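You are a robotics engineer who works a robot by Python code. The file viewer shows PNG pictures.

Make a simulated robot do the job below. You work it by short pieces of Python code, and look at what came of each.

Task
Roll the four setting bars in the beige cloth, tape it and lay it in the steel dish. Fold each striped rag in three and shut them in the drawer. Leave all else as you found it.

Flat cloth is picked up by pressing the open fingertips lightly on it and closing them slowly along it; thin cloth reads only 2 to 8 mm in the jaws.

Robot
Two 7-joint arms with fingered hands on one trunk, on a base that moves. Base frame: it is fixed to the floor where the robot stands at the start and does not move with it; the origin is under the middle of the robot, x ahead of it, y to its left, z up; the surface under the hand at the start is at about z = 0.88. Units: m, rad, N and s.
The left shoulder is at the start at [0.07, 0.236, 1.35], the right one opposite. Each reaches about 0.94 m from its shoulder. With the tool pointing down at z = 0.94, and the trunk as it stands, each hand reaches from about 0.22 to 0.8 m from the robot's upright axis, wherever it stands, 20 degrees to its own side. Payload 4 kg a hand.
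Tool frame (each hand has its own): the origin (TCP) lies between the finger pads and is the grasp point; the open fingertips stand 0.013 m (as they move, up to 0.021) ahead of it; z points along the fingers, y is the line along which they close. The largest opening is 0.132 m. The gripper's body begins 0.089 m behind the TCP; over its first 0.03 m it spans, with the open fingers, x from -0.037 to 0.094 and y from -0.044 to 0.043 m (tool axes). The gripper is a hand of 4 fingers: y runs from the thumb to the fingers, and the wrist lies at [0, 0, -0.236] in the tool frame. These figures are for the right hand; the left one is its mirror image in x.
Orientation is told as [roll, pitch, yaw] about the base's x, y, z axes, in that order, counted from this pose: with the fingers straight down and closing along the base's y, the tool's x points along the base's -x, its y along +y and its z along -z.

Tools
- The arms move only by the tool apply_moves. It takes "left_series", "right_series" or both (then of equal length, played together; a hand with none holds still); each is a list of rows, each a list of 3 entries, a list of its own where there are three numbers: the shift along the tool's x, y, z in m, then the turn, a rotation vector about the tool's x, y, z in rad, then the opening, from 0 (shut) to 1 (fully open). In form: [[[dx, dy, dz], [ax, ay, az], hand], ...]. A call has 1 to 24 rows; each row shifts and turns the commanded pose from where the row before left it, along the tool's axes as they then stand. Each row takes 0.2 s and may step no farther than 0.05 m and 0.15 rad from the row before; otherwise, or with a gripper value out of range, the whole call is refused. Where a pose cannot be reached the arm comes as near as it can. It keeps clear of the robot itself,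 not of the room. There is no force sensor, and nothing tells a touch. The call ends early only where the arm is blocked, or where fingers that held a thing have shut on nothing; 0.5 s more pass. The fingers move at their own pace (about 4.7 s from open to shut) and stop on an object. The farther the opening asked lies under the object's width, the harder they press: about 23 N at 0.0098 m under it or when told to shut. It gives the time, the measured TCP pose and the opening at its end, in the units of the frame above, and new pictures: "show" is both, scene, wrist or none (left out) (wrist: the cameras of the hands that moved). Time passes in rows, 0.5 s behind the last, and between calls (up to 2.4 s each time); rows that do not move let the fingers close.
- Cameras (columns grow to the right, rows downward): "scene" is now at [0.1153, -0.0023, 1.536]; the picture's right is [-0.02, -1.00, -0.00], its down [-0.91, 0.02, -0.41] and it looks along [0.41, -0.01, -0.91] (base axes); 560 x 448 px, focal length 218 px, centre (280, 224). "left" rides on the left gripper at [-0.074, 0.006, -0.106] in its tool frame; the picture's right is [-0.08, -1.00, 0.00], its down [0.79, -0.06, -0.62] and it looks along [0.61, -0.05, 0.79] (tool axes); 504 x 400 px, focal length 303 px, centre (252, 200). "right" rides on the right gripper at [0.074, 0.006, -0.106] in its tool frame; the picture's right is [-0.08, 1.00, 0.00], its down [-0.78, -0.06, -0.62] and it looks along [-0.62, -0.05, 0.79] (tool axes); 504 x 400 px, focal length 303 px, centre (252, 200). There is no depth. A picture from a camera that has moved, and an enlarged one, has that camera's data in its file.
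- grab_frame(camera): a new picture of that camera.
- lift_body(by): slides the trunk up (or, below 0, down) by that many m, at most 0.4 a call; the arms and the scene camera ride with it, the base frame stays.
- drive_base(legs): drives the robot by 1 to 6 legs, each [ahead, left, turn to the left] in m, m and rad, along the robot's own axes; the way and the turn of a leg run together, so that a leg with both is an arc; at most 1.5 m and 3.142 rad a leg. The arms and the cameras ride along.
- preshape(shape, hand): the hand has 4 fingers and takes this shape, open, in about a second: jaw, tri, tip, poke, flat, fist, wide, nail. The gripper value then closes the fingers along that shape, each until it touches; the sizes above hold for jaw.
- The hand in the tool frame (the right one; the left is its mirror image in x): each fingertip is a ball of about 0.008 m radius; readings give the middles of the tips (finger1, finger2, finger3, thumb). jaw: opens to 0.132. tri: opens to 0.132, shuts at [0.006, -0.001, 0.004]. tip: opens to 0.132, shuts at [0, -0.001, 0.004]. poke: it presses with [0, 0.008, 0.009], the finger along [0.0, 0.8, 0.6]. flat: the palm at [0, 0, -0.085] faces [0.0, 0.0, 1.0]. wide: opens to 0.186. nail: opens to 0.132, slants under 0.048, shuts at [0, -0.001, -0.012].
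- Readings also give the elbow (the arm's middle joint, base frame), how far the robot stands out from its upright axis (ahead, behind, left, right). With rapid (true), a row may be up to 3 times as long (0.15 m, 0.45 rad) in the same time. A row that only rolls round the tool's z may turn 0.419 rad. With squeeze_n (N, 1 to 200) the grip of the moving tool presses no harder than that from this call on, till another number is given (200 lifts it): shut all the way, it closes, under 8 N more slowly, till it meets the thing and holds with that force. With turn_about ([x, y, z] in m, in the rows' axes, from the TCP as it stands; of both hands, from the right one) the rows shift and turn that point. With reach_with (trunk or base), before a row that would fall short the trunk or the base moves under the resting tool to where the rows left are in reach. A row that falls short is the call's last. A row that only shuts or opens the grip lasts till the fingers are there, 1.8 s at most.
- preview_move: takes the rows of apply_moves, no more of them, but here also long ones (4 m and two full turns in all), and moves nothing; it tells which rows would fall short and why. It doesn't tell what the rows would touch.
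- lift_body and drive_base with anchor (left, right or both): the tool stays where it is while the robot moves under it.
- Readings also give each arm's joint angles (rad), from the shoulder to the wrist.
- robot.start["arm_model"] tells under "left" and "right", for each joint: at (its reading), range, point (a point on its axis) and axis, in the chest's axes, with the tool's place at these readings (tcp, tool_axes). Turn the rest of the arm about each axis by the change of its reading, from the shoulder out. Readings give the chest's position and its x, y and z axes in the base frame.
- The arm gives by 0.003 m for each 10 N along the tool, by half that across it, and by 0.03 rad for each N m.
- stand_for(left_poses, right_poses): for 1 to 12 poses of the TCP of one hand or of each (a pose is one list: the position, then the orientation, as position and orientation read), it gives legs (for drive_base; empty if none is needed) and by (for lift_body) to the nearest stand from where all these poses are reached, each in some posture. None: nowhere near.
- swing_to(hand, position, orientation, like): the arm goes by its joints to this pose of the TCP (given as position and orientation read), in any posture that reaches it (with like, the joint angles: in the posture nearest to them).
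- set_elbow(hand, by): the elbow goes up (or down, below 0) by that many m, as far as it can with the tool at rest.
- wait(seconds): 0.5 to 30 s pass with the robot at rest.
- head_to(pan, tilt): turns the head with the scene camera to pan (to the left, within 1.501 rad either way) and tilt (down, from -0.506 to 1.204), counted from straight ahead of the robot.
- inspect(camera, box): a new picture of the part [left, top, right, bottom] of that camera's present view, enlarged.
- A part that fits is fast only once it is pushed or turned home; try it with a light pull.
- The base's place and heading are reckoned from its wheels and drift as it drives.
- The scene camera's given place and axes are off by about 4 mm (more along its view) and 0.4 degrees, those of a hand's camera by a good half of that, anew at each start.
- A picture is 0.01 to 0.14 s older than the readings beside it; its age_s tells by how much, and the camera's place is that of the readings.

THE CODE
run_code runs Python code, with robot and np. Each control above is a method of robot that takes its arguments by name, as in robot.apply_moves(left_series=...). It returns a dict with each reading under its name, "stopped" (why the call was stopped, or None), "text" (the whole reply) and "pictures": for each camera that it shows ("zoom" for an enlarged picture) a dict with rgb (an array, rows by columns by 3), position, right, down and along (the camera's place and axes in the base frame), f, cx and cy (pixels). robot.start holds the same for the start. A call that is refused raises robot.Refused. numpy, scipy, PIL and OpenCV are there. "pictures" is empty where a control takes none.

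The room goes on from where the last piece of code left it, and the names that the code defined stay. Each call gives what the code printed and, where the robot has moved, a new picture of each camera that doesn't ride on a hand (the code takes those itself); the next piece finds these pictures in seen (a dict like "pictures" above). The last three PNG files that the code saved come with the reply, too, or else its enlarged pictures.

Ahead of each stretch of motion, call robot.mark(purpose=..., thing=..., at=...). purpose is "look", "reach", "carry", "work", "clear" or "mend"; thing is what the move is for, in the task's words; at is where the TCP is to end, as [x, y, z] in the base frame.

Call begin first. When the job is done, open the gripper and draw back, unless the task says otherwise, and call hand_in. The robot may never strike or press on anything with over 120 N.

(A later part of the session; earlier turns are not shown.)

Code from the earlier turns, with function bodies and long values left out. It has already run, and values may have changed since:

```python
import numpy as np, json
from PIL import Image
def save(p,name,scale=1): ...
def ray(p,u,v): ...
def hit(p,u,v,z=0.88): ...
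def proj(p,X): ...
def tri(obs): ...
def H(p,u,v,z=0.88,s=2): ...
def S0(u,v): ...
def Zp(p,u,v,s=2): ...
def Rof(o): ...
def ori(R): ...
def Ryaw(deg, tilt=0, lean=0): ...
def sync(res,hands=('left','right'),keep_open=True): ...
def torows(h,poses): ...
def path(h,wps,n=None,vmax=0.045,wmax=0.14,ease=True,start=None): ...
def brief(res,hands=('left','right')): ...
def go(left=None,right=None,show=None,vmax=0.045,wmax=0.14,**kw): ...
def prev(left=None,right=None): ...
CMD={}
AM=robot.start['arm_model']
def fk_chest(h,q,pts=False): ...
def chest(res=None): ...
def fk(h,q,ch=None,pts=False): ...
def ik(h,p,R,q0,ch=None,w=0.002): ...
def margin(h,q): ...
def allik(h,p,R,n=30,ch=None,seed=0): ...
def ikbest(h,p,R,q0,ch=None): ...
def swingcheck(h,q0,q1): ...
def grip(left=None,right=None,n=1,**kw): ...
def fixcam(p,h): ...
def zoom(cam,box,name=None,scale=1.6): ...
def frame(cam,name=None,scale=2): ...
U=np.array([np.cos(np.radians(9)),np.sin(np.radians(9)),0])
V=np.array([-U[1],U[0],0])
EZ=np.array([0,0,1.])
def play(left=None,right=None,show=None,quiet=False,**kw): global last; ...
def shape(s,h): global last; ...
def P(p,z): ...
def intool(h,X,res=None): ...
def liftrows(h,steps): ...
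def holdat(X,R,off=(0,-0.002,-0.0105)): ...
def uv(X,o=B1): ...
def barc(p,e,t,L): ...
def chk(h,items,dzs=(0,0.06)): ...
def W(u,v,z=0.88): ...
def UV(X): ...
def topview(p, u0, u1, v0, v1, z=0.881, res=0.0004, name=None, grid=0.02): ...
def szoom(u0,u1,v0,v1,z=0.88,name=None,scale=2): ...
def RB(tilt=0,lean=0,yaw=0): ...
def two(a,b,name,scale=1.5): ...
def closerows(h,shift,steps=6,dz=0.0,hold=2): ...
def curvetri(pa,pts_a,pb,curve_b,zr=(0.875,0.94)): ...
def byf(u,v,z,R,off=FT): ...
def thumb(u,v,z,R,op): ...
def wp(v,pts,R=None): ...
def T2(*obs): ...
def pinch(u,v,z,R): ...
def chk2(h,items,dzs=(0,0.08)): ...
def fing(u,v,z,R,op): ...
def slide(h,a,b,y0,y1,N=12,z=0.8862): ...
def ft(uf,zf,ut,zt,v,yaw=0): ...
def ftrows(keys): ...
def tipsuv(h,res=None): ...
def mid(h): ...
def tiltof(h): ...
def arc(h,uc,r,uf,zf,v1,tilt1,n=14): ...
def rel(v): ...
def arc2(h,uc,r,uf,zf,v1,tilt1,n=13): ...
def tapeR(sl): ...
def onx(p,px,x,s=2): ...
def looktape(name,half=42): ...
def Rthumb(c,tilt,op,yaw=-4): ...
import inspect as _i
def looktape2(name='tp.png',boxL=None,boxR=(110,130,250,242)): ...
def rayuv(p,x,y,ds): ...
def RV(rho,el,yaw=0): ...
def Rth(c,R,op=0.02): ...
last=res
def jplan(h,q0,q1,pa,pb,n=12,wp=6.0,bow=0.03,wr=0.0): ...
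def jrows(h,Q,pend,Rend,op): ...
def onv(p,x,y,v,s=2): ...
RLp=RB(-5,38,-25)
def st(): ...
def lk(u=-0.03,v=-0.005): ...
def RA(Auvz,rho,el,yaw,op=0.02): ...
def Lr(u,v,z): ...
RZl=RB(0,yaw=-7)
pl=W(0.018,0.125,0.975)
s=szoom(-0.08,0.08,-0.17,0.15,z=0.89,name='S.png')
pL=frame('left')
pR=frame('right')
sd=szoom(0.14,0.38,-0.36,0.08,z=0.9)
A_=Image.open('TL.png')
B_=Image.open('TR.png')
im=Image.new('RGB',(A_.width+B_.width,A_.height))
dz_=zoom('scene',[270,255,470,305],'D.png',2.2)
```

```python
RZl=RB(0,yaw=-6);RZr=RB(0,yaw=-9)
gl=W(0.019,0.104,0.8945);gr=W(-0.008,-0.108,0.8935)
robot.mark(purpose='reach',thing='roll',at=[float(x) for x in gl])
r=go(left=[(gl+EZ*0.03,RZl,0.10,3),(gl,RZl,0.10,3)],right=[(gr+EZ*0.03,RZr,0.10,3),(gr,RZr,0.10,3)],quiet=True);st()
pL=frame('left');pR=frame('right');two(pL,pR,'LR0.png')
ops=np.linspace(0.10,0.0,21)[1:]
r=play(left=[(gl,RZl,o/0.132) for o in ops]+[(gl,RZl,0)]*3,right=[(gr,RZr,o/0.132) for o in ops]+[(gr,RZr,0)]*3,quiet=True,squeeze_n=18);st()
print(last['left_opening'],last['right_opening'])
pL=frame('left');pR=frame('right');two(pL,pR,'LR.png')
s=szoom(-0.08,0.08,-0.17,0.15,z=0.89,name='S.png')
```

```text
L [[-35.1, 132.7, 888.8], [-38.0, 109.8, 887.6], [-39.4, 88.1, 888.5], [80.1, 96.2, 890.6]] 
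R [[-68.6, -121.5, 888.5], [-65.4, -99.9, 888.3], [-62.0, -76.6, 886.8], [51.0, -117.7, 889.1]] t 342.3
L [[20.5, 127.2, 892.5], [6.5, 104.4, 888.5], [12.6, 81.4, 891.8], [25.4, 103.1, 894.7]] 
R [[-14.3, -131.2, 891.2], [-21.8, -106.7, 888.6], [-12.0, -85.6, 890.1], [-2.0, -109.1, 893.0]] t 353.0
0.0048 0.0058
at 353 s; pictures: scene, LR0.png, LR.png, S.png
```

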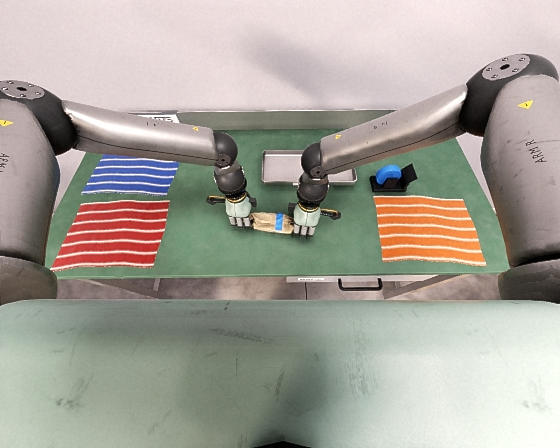

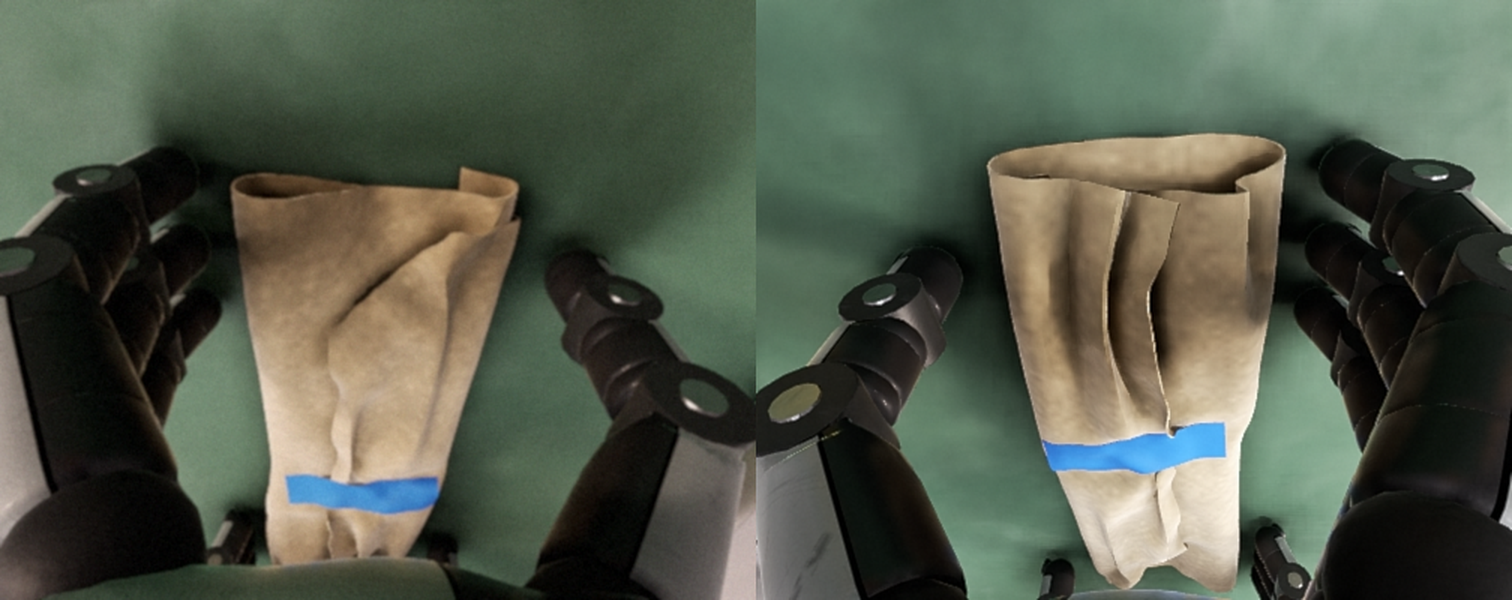

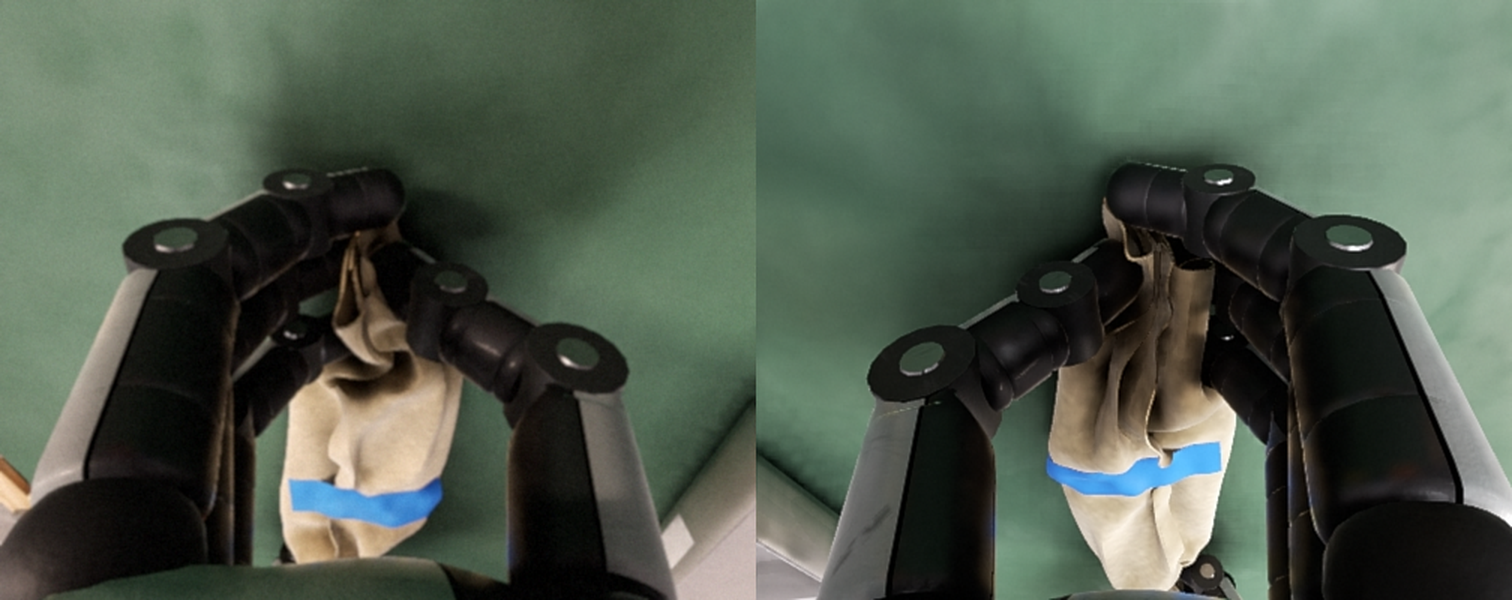

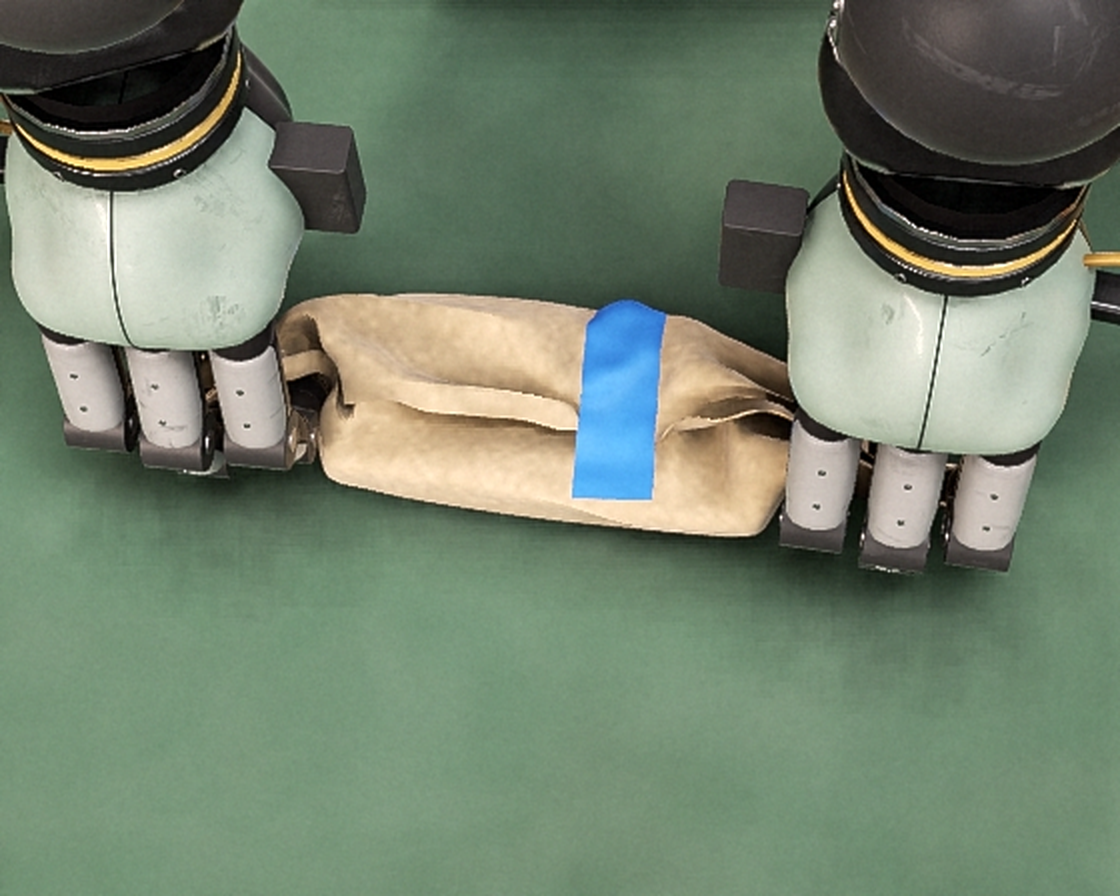

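```python
ax=(gl-gr);ax[2]=0;ax/=np.linalg.norm(ax)
gl2=gl+EZ*0.04-ax*0.004;gr2=gr+EZ*0.04+ax*0.004
robot.mark(purpose='carry',thing='roll',at=[float(x) for x in gl2])
r=go(left=[(gl2,RZl,0.0,6)],right=[(gr2,RZr,0.0,6)],quiet=True);st()
print(last['left_opening'],last['right_opening'],last['stopped'])
pL=frame('left');pR=frame('right');two(pL,pR,'LR.png')
s=szoom(-0.08,0.08,-0.17,0.15,z=0.92,name='S.png')
```

```text
L [[23.4, 123.6, 934.0], [4.4, 101.6, 927.9], [17.2, 77.7, 933.1], [22.7, 100.7, 933.9]] 
R [[-12.5, -126.2, 931.8], [-21.9, -101.7, 927.4], [-7.5, -81.2, 929.2], [-4.2, -104.9, 931.8]] t 354.8
0.0 0.0034 None
at 355 s; pictures: scene, LR.png, S.png
```

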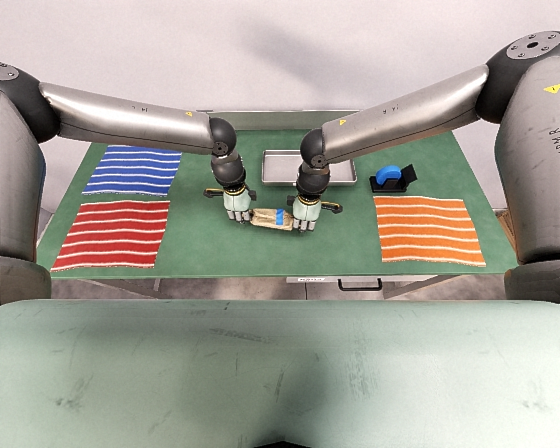

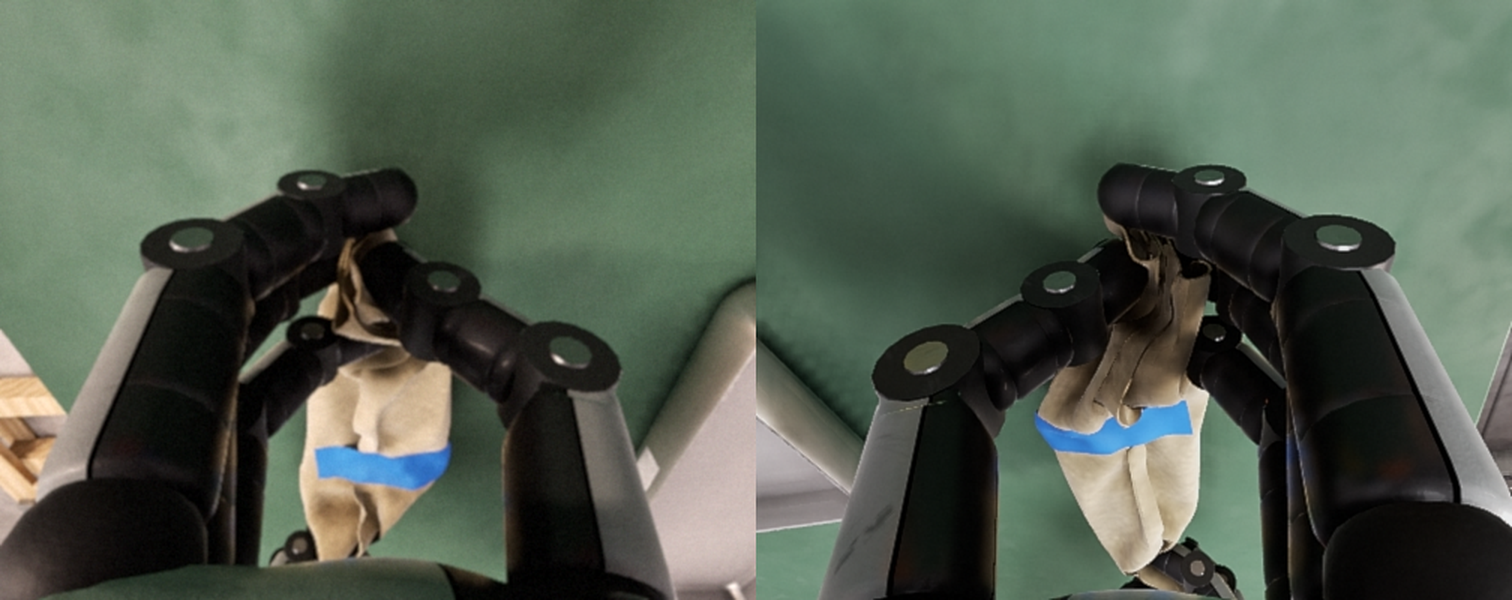

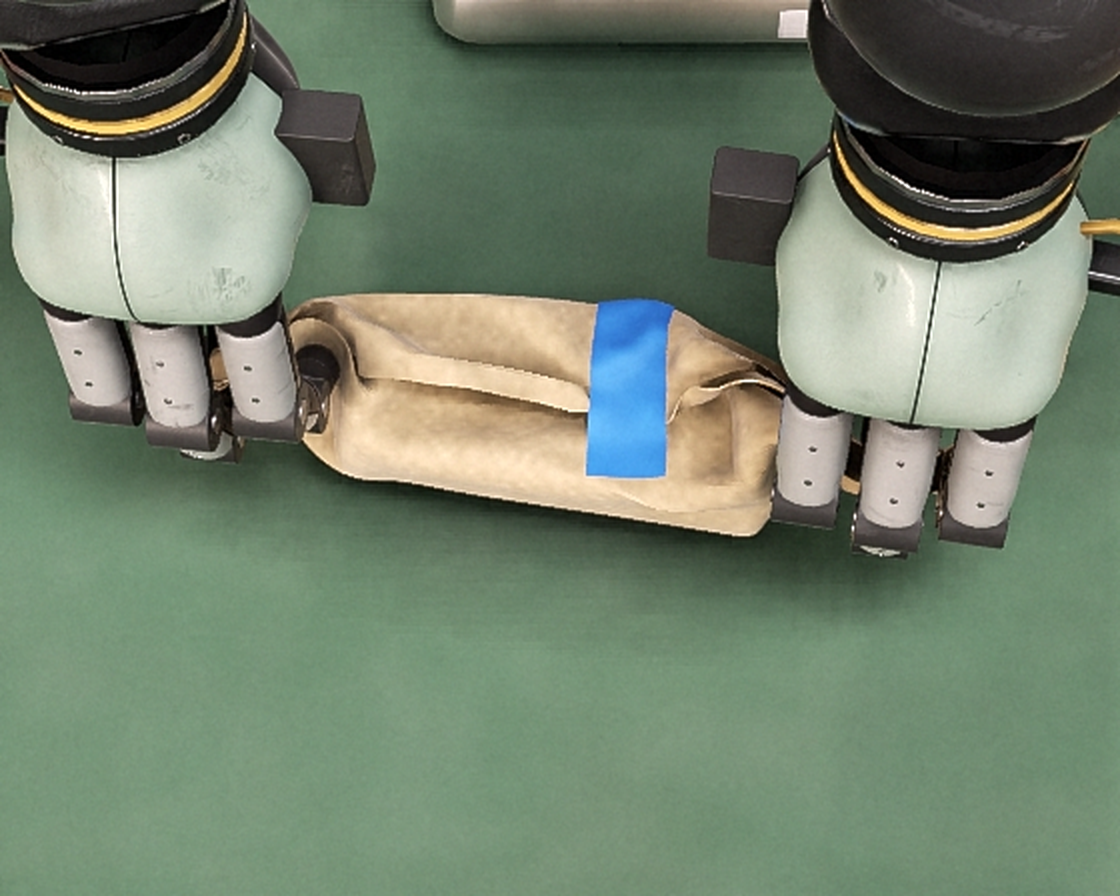

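```python
print(T2((pL,316/1.5,449/1.5),(pR,436/1.5,434/1.5),(s,586/2,475/2)))
print(T2((pL,316/1.5,477/1.5),(pR,431/1.5,400/1.5),(s,666/2,476/2)))
a=zoom('left',[170,130,330,290]);b=zoom('right',[170,130,330,290]);two(a,b,'LR.png')
```

```text
(array([-0.012 , -0.0128,  0.9198]), array([0.0027, 0.0034, 0.0033]))
(array([-0.0138, -0.0365,  0.9208]), array([0.0035, 0.0034, 0.0035]))
at 355 s; pictures: LR.png
```

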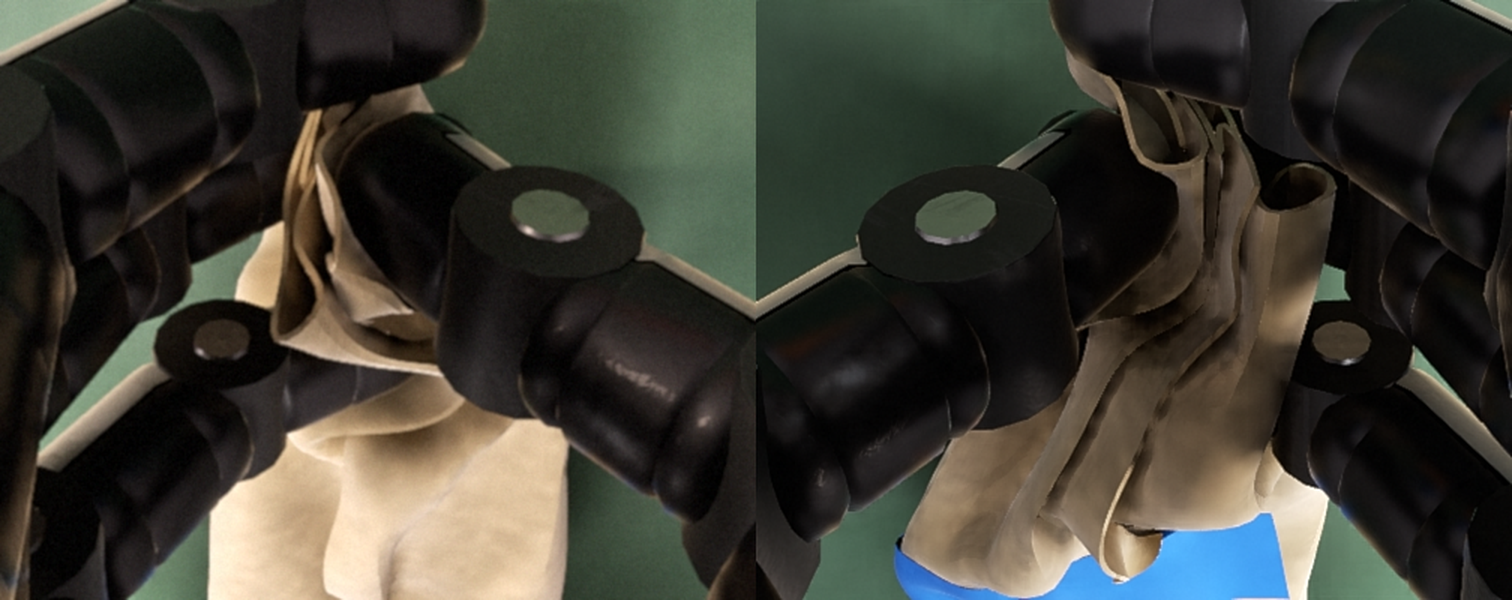

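```python
tl=W(0.260,-0.028,0.897);tr=W(0.262,-0.234,0.896)
robot.mark(purpose='carry',thing='roll',at=[float(x) for x in tl])
r=go(left=[(gl2+EZ*0.032,RZl,0.0,4)],right=[(gr2+EZ*0.032,RZr,0.0,4)],quiet=True)
res=robot.drive_base(legs=[[0.055,-0.125,0]]);last=res;sync(res)
for h in ('left','right'): CMD[h][2]=0.0
print(res['stopped']);st();print(res['robot x, y, heading'],UV(np.r_[res['robot x, y, heading'][:2],0]))
Rt=RB(6)
chk2('left',[('hi',tl+EZ*0.07,Rt),('lo',tl,Rt)],dzs=(0,));chk2('right',[('hi',tr+EZ*0.07,Rt),('lo',tr,Rt)],dzs=(0,))
sd=szoom(-0.02,0.38,-0.36,0.08,z=0.9)
topview(sd,0.14,0.38,-0.36,0.08,0.905,0.00045,'T.png',grid=0.02)
pL=frame('left');pR=frame('right');two(pL,pR,'LR.png')
```

```text
None
L [[78.4, -1.8, 965.1], [59.2, -23.4, 960.1], [72.0, -47.3, 965.3], [76.9, -24.9, 966.5]] 
R [[42.7, -251.6, 963.8], [33.3, -227.0, 959.4], [47.7, -206.6, 961.2], [51.0, -230.3, 963.8]] t 364.3
[-0.0675, -0.0921, 0.162] [-0.4029 -0.156   0.    ]
left hi 0 [ 1.63  0.22 -2.09  1.1  -1.07  0.19 -0.63] err 0.0 margin 0.4
left lo 0 [ 1.45  0.18 -2.03  0.93 -1.04  0.1  -0.74] err 0.0 margin 0.43
right hi 0 [ 1.61  0.1  -2.1   1.02 -1.07  0.21 -0.58] err 0.0 margin 0.39
right lo 0 [ 1.44  0.06 -2.04  0.83 -1.05  0.13 -0.7 ] err 0.0 margin 0.41
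at 364 s; pictures: scene, T.png, LR.png
```

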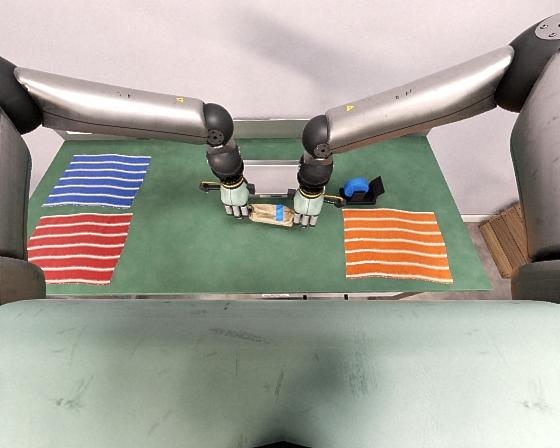

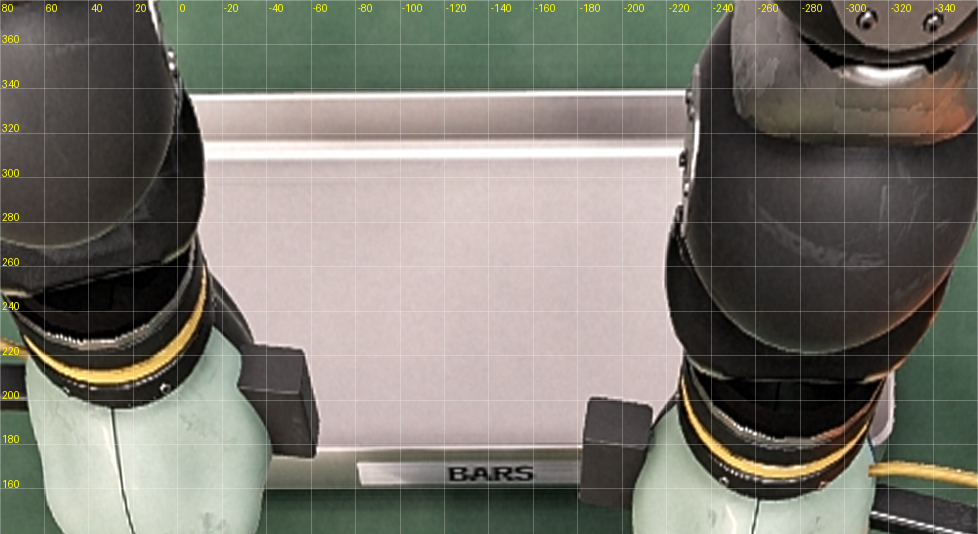

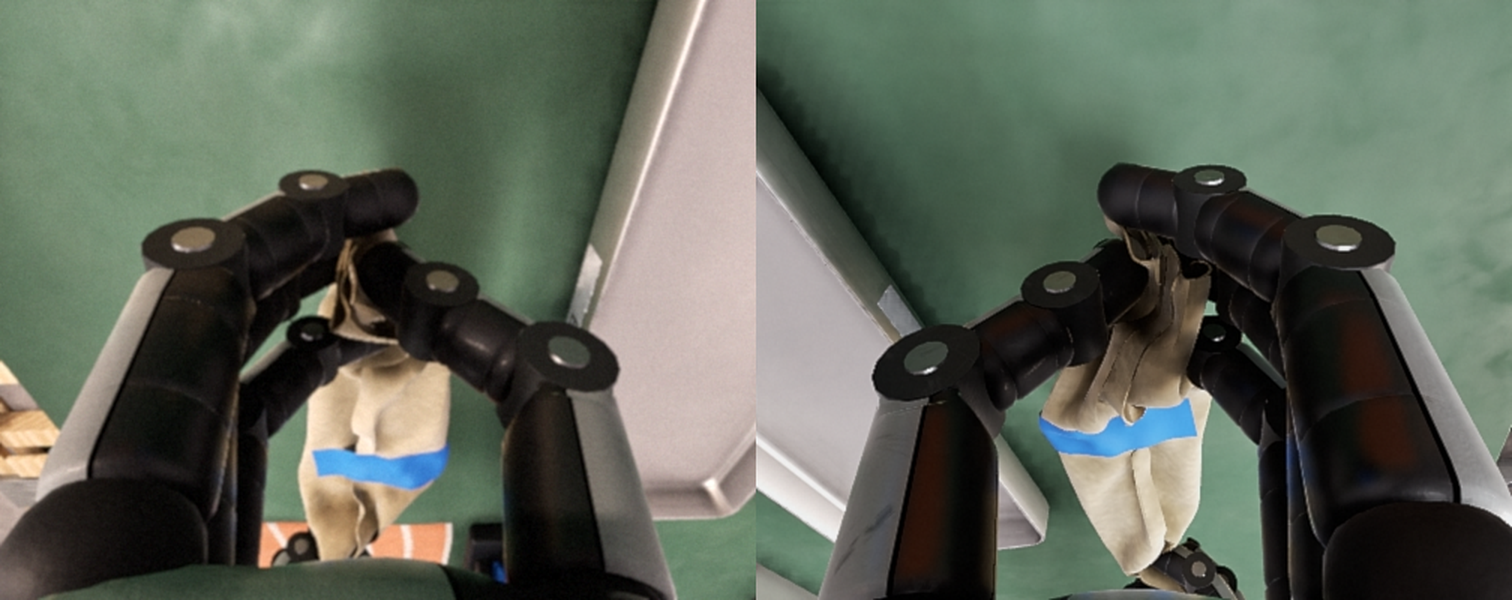

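```python
Rt=RB(3)
tl=W(0.260,-0.027,0.9005);tr=W(0.263,-0.236,0.8995)
pl0=CMD['left'][0];pr0=CMD['right'][0]
r=go(left=[((pl0+tl)/2*[1,1,0]+EZ*0.975,Rt,0.0,3),(tl+EZ*0.055-U*0.008-V*0.001,Rt,0.0,4),(tl+EZ*0.018-V*0.001,Rt,0.0,2),(tl+V*0.002,Rt,0.0,3)],
     right=[((pr0+tr)/2*[1,1,0]+EZ*0.974,Rt,0.0,3),(tr+EZ*0.055-U*0.008+V*0.001,Rt,0.0,4),(tr+EZ*0.018+V*0.001,Rt,0.0,2),(tr-V*0.002,Rt,0.0,3)],quiet=True);st()
pL=frame('left');pR=frame('right');two(pL,pR,'LR.png')
sd=szoom(0.14,0.38,-0.36,0.08,z=0.9,name='S.png')
```

```text
L [[261.8, -2.6, 900.4], [245.3, -26.2, 894.5], [261.5, -49.0, 900.7], [262.8, -25.8, 901.8]] 
R [[263.5, -259.5, 899.2], [249.9, -236.2, 892.5], [261.5, -212.9, 897.2], [267.3, -236.5, 899.9]] t 367.0
at 368 s; pictures: scene, LR.png, S.png
```

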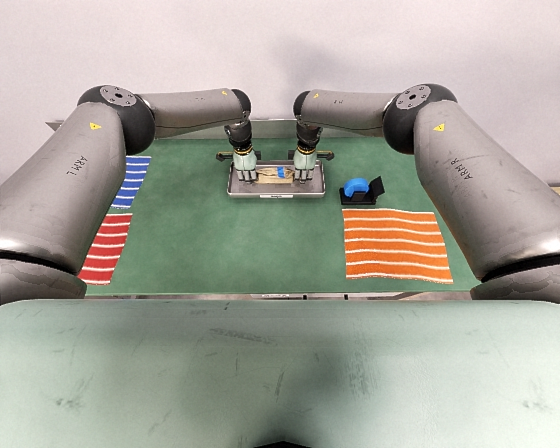

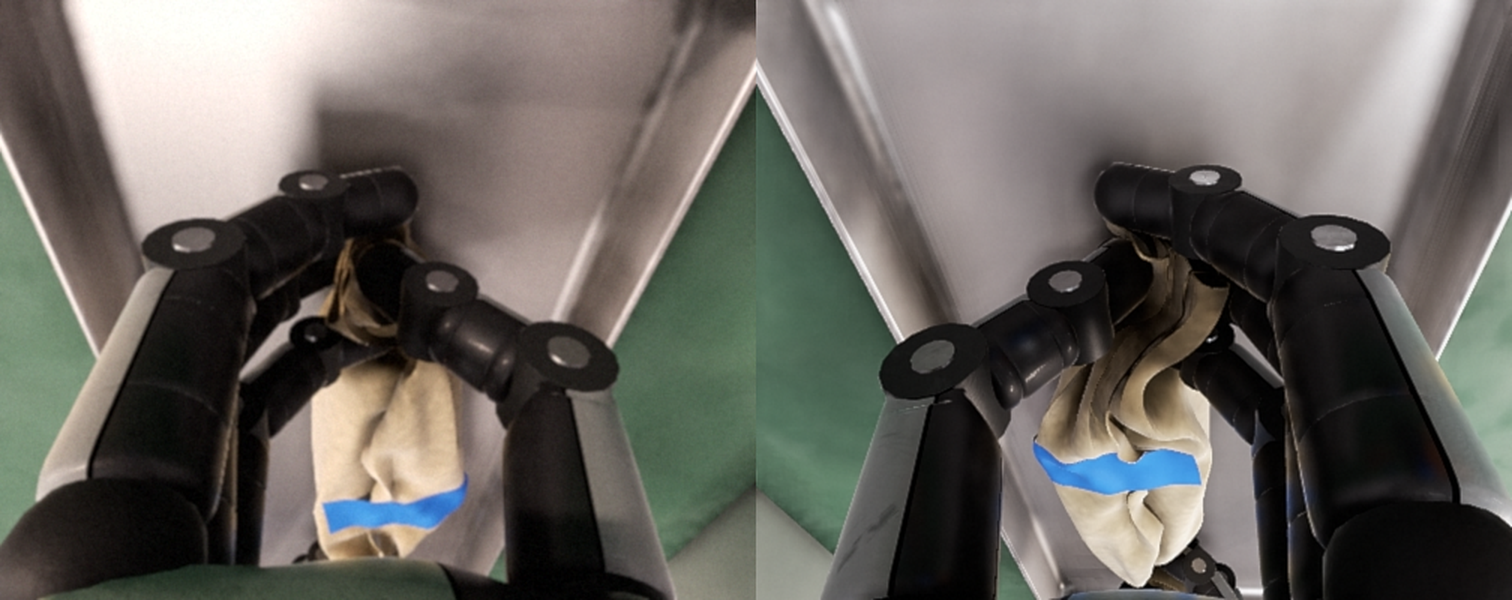

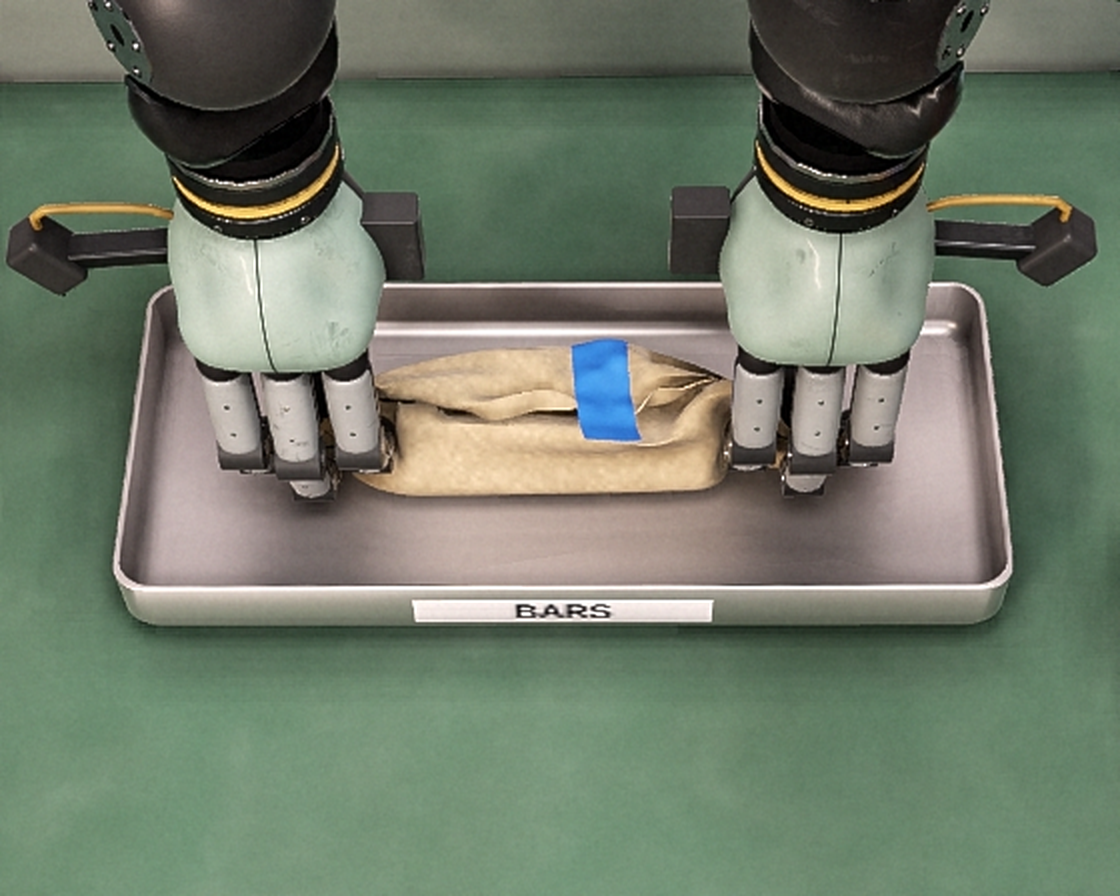

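```python
pl0=CMD['left'][0];pr0=CMD['right'][0]
robot.mark(purpose='clear',thing='roll',at=[float(x) for x in pl0+EZ*0.09])
ops=np.linspace(0,0.075,13)[1:]
r=play(left=[(pl0+EZ*0.002*min(1,i/4),Rt,o/0.132) for i,o in enumerate(ops)],right=[(pr0+EZ*0.003*min(1,i/4),Rt,o/0.132) for i,o in enumerate(ops)],quiet=True);st()
pL=frame('left');pR=frame('right');two(pL,pR,'LR0.png')
r=go(left=[(pl0+EZ*0.03+V*0.004,Rt,0.075,3),(pl0+EZ*0.085+V*0.02-U*0.02,Rt,0.075,3)],right=[(pr0+EZ*0.03-V*0.004,Rt,0.075,3),(pr0+EZ*0.085-V*0.02-U*0.02,Rt,0.075,3)],quiet=True);st()
pL=frame('left');pR=frame('right');two(pL,pR,'LR.png')
sd=szoom(0.14,0.38,-0.36,0.08,z=0.9,name='S.png')
```

```text
L [[216.1, -2.3, 894.7], [215.6, -25.7, 895.3], [215.2, -48.6, 894.6], [307.4, -25.5, 900.0]] 
R [[219.2, -261.6, 896.2], [219.3, -237.3, 896.1], [219.6, -214.3, 895.5], [311.3, -238.0, 902.3]] t 375.4
L [[196.0, 17.8, 977.4], [195.6, -5.6, 978.0], [195.2, -28.5, 977.3], [287.3, -5.2, 982.7]] 
R [[197.7, -282.6, 977.9], [197.9, -258.3, 977.9], [198.1, -235.3, 977.3], [289.9, -259.0, 984.1]] t 377.3
at 377 s; pictures: scene, LR0.png, LR.png, S.png
```

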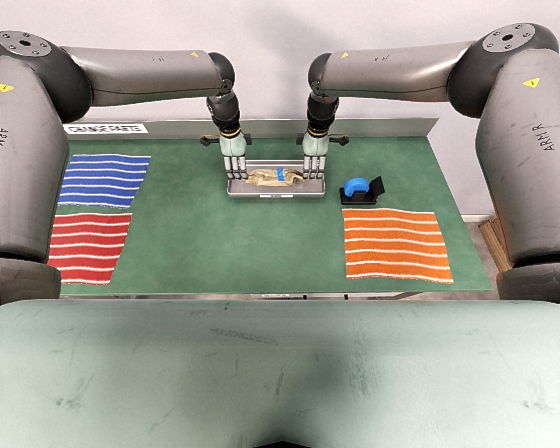

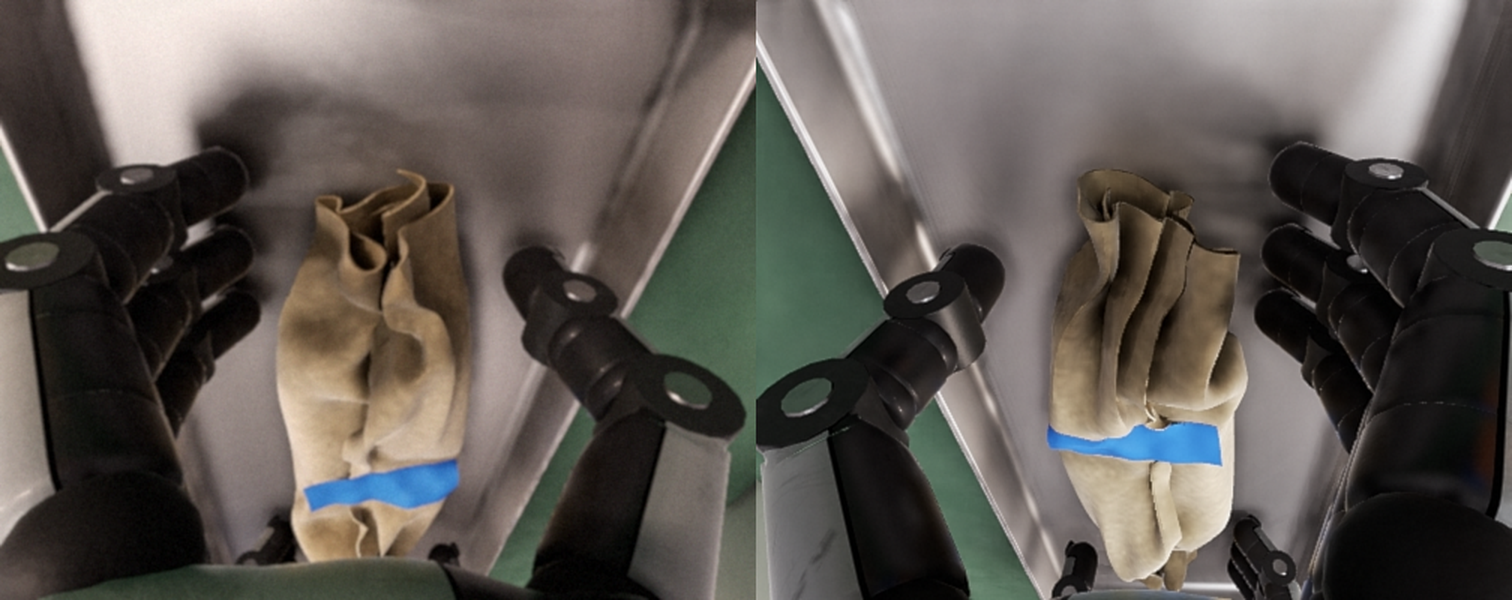

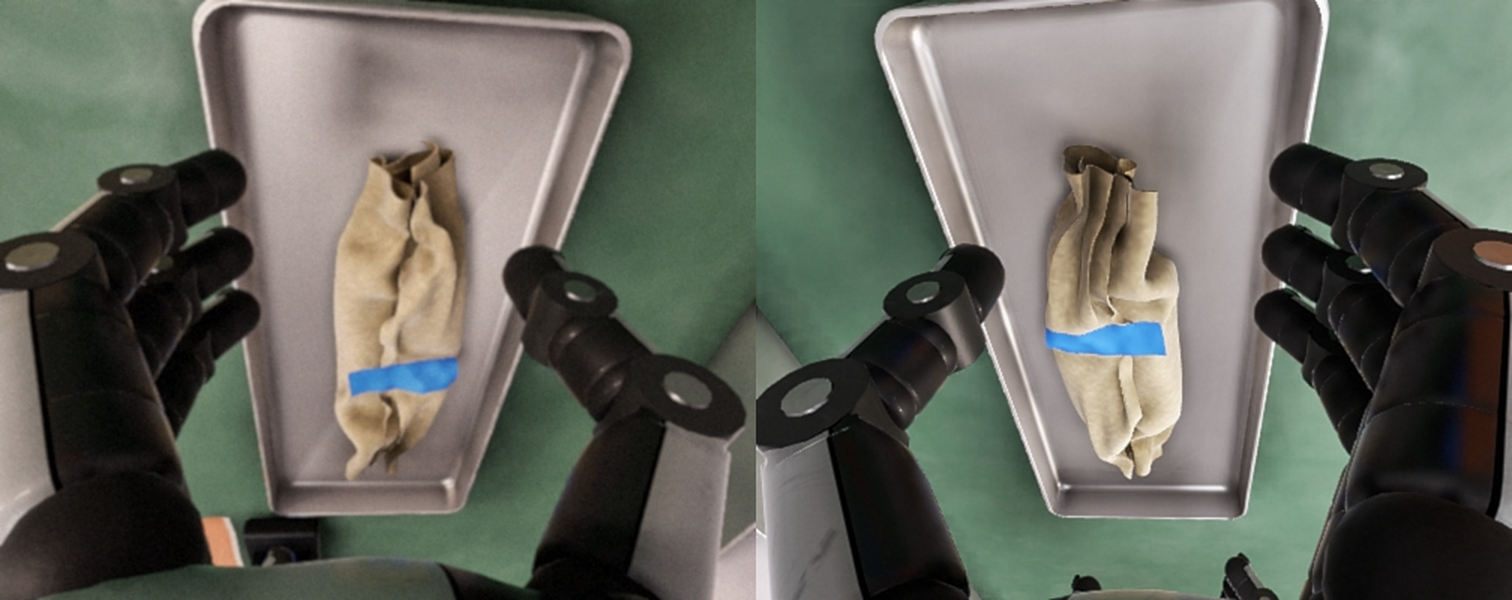

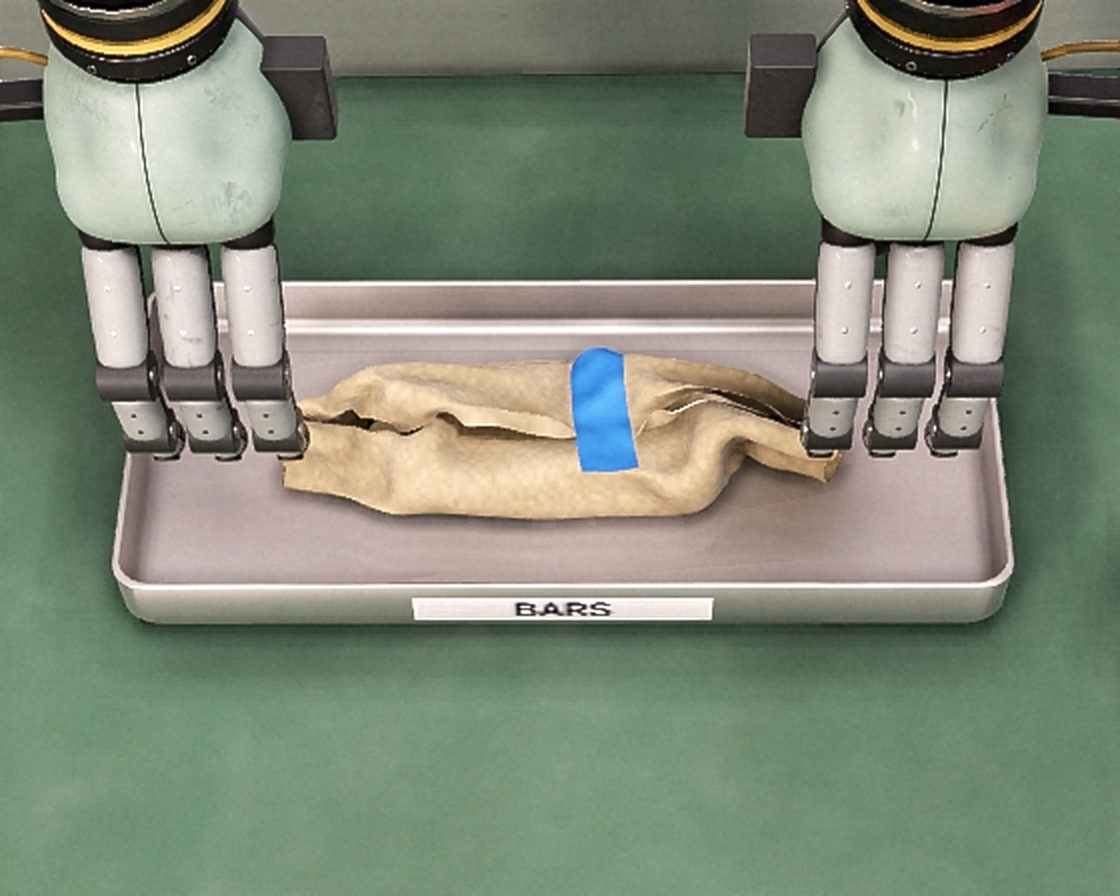

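```python
so=szoom(-0.20,0.25,-0.76,-0.30,z=0.88)
topview(so,-0.20,0.25,-0.76,-0.30,0.882,0.0005,'T.png',grid=0.02)
c_,C_=chest();bu=UV(np.r_[last['robot x, y, heading'][:2],0]);print(bu,c_)
def chkat(bu_,bv_,cz,items):
    c,C=chest();b=UV(np.r_[last['robot x, y, heading'][:2],0]);ch=(c+(bu_-b[0])*U+(bv_-b[1])*V+EZ*(cz-c[2]),C)
    for h in items:
        q=np.array(last[h+'_joint angles'])
        for nm,p,R in items[h]:
            q,e=ikbest(h,np.array(p),R,q,ch);pts=fk(h,q,ch,True)[2]
            print(h,nm,np.round(q,2),'err',round(e,4),'m',round(margin(h,q).min(),2),'elb',np.round(UV(pts[3]),2))
for cz in (1.38,1.28):
  chkat(-0.58,-0.535,cz,{h:[('touch',W(0.045,v,0.895),RB(0)),('slid',W(-0.04,v,0.895),RB(0)),('top',W(-0.11,v,0.95),RB(25)),('lay',W(-0.165,v,0.90),RB(55)),('scoop',W(-0.21,v,0.87),RB(65))] for h,v in (('left',-0.445),('right',-0.625))})
```

```text
[-0.4029 -0.1559  0.    ] [-0.0596 -0.0916  1.3792]
left touch [ 1.48  0.1  -2.09  0.96 -1.07  0.21 -0.63] err 0.0 m 0.39 elb [-0.16 -0.29  1.33]
left slid [ 1.53  0.26 -2.08  1.43 -1.05  0.03 -0.39] err 0.0 m 0.42 elb [-0.17 -0.23  1.35]
left top [ 1.64  0.33 -2.15  2.09 -1.1  -0.64  0.13] err 0.0 m 0.37 elb [-0.17 -0.21  1.38]
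left lay [ 1.07  0.4  -2.14  2.08 -0.87 -1.73 -0.19] err 0.0001 m 0.28 elb [-0.23 -0.19  1.21]
left scoop [ 0.96  0.24 -2.35  1.93 -0.79 -1.99 -0.04] err 0.0002 m 0.01 elb [-0.24 -0.24  1.17]
right touch [ 1.48  0.11 -2.09  0.97 -1.07  0.21 -0.63] err 0.0 m 0.39 elb [-0.16 -0.78  1.33]
right slid [ 1.53  0.27 -2.08  1.44 -1.04  0.02 -0.38] err 0.0 m 0.42 elb [-0.16 -0.84  1.35]
right top [ 1.64  0.34 -2.15  2.09 -1.1  -0.65  0.13] err 0.0 m 0.36 elb [-0.17 -0.86  1.39]
right lay [ 1.07  0.41 -2.14  2.08 -0.86 -1.73 -0.19] err 0.0001 m 0.27 elb [-0.23 -0.88  1.21]
right scoop [ 0.96  0.25 -2.35  1.94 -0.78 -2.   -0.04] err 0.0002 m 0.01 elb [-0.24 -0.83  1.17]
left touch [ 1.72  0.14 -2.16  1.18 -1.1   0.34 -0.5 ] err 0.0 m 0.37 elb [-0.16 -0.27  1.32]
left slid [ 1.79  0.28 -2.14  1.61 -1.06  0.19 -0.26] err 0.0 m 0.4 elb [-0.17 -0.23  1.34]
left top [ 1.98  0.3  -2.17  2.25 -1.09 -0.39  0.29] err 0.0 m 0.26 elb [-0.19 -0.22  1.4 ]
left lay [ 1.83 -0.39 -2.55  2.33 -1.46 -0.89  1.37] err 0.0435 m 0.01 elb [-0.2  -0.45  1.34]
left scoop [ 1.76 -0.39 -2.56  2.28 -1.46 -0.91  1.33] err 0.114 m 0.01 elb [-0.19 -0.45  1.31]
right touch [ 1.73  0.16 -2.15  1.19 -1.09  0.34 -0.49] err 0.0 m 0.37 elb [-0.16 -0.8   1.32]
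right slid [ 1.79  0.3  -2.13  1.62 -1.06  0.18 -0.25] err 0.0 m 0.4 elb [-0.17 -0.84  1.34]
right top [ 1.98  0.31 -2.17  2.26 -1.09 -0.39  0.3 ] err 0.0 m 0.26 elb [-0.19 -0.85  1.4 ]
right lay [ 1.83 -0.39 -2.56  2.33 -1.46 -0.89  1.38] err 0.0441 m 0.01 elb [-0.2  -0.62  1.34]
right scoop [ 1.77 -0.39 -2.56  2.28 -1.46 -0.9   1.34] err 0.1147 m 0.01 elb [-0.19 -0.62  1.32]
at 377 s; pictures: T.png
```

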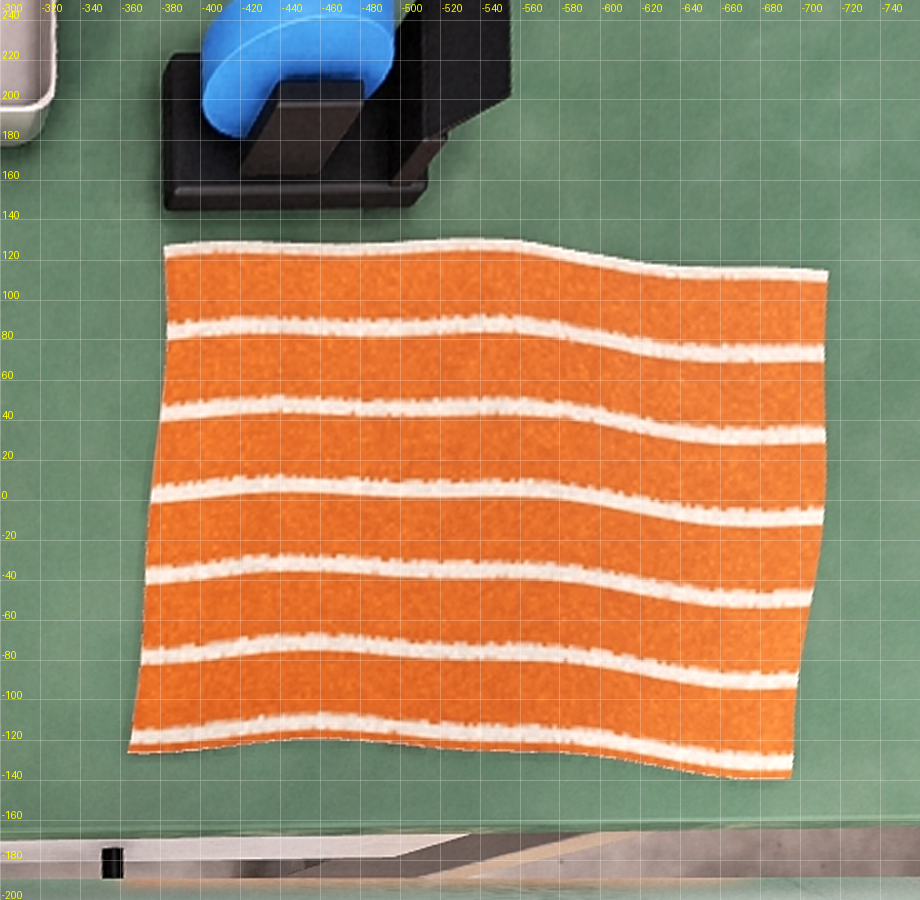

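```python
def chat(bu_,bv_,cz):
    c,C=chest();b=UV(np.r_[last['robot x, y, heading'][:2],0]);return (c+(bu_-b[0])*U+(bv_-b[1])*V+EZ*(cz-c[2]),C)
def swivel(h,p,R,ch,n=30,seed=0):
    rng=np.random.default_rng(seed);rg=np.array(AM[h]['range']);out=[]
    for k in range(n):
        q0=np.array([rng.uniform(*r) for r in rg]);q,e=ik(h,p,R,q0,ch,w=0.0005)
        if e<0.001: out.append((UV(fk(h,q,ch,True)[2][3]),q))
    out.sort(key=lambda x:x[0][2]);return out
for bu_,cz in ((-0.60,1.38),):
    ch=chat(bu_,-0.535,cz)
    for nm,p,R_ in [('touch',W(0.045,-0.625,0.895),RB(0)),('slid',W(-0.04,-0.625,0.895),RB(0)),('lay',W(-0.165,-0.625,0.90),RB(55)),('scoop',W(-0.21,-0.625,0.87),RB(65))]:
        print(nm);prevz=-9
        for el_,q in swivel('right',p,R_,ch,40):
            if abs(el_[2]-prevz)>0.025: print('  ',np.round(el_,2),np.round(q,2),round(margin('right',q).min(),2));prevz=el_[2]
```

```text
touch
   [-0.3  -0.71  1.12] [ 0.61 -0.14 -0.22  1.07  0.11 -1.7  -2.98] 0.02
   [-0.25 -0.64  1.2 ] [ 0.9  -0.38  0.09  0.59  1.36 -1.26  2.04] 0.02
   [-0.21 -0.76  1.23] [ 1.06  0.03 -0.71  0.53 -1.41 -0.95 -1.38] 0.06
   [-0.2  -0.76  1.26] [ 1.17  0.05 -1.14  0.54 -1.4  -0.54 -1.21] 0.07
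   [-0.19 -0.76  1.28] [ 1.29  0.06 -1.59  0.63 -1.32 -0.14 -1.01] 0.15
   [-0.18 -0.76  1.33] [ 1.46  0.05 -2.12  0.82 -1.08  0.28 -0.69] 0.39
   [-0.18 -0.74  1.37] [ 1.61 -0.03 -2.55  0.97 -0.7   0.52 -0.33] 0.02
slid
   [-0.38 -0.73  1.07] [ 0.35 -0.09 -0.29  1.48  0.06 -1.84 -2.89] 0.11
   [-0.33 -0.76  1.09] [ 0.54  0.02 -0.71  1.3   1.2  -1.95  2.6 ] 0.05
   [-0.21 -0.84  1.25] [ 1.16  0.31 -1.42  1.22 -1.45 -0.37 -0.71] 0.02
   [-0.2  -0.85  1.28] [ 1.26  0.31 -1.61  1.26 -1.35 -0.24 -0.64] 0.12
   [-0.18 -0.82  1.36] [ 1.56  0.23 -2.15  1.36 -1.    0.1  -0.4 ] 0.42
   [-0.18 -0.77  1.42] [ 1.75  0.06 -2.55  1.43 -0.62  0.29 -0.14] 0.02
lay
   [-0.63 -0.82  1.05] [-0.38  0.21 -0.78  2.05  0.88 -0.56  2.98] 0.02
   [-0.7  -0.68  1.1 ] [-0.65 -0.24 -0.37  2.08  0.41 -0.44  2.71] 0.16
   [-0.28 -0.89  1.16] [ 0.87  0.43 -1.83  1.99 -1.45 -1.77  0.12] 0.02
   [-0.24 -0.88  1.22] [ 1.11  0.4  -2.14  2.05 -0.89 -1.67 -0.15] 0.33
   [-0.22 -0.87  1.24] [ 1.21  0.37 -2.29  2.07 -0.56 -1.65 -0.34] 0.27
scoop
   [-0.54 -0.9   1.06] [-0.05  0.47 -1.43  1.85  1.36 -0.42 -2.93] 0.07
   [-0.72 -0.76  1.09] [-0.68  0.02 -0.52  1.94  0.52 -0.07  2.98] 0.02
   [-0.74 -0.69  1.12] [-0.78 -0.2  -0.31  1.95  0.23 -0.03  2.84] 0.16
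   [-0.27 -0.85  1.16] [ 0.91  0.3  -2.22  1.89 -1.02 -1.99  0.08] 0.02
   [-0.24 -0.83  1.18] [ 1.03  0.22 -2.4   1.93 -0.7  -1.93 -0.07] 0.07
at 377 s; pictures: none, as the robot has not moved
```

```python
robot.mark(purpose='reach',thing='orange striped rag',at=[float(x) for x in W(0.045,-0.45,0.894)])
res=robot.drive_base(legs=[[-0.18,-0.06,0],[-0.017,-0.319,0]]);last=res;sync(res);print(res['stopped'])
def bpos(): 
    b=last['robot x, y, heading'];return np.round(UV(np.r_[b[:2],0])[:2],4),round(np.degrees(b[2])-9,2)
print(bpos());st()
so=szoom(-0.20,0.25,-0.76,-0.30,z=0.88)
topview(so,-0.20,0.25,-0.76,-0.30,0.882,0.0005,'T.png',grid=0.02)
pL=frame('left');pR=frame('right');two(pL,pR,'LR.png')
```

```text
None
(array([-0.5947, -0.5468]), np.float64(0.05))
L [[2.1, -374.9, 978.0], [1.5, -398.3, 978.6], [0.9, -421.2, 977.9], [93.3, -398.7, 983.1]] 
R [[2.1, -674.8, 977.5], [2.4, -650.5, 977.5], [2.9, -627.5, 976.9], [94.4, -651.9, 983.7]] t 381.1
at 381 s; pictures: scene, T.png, LR.png
```

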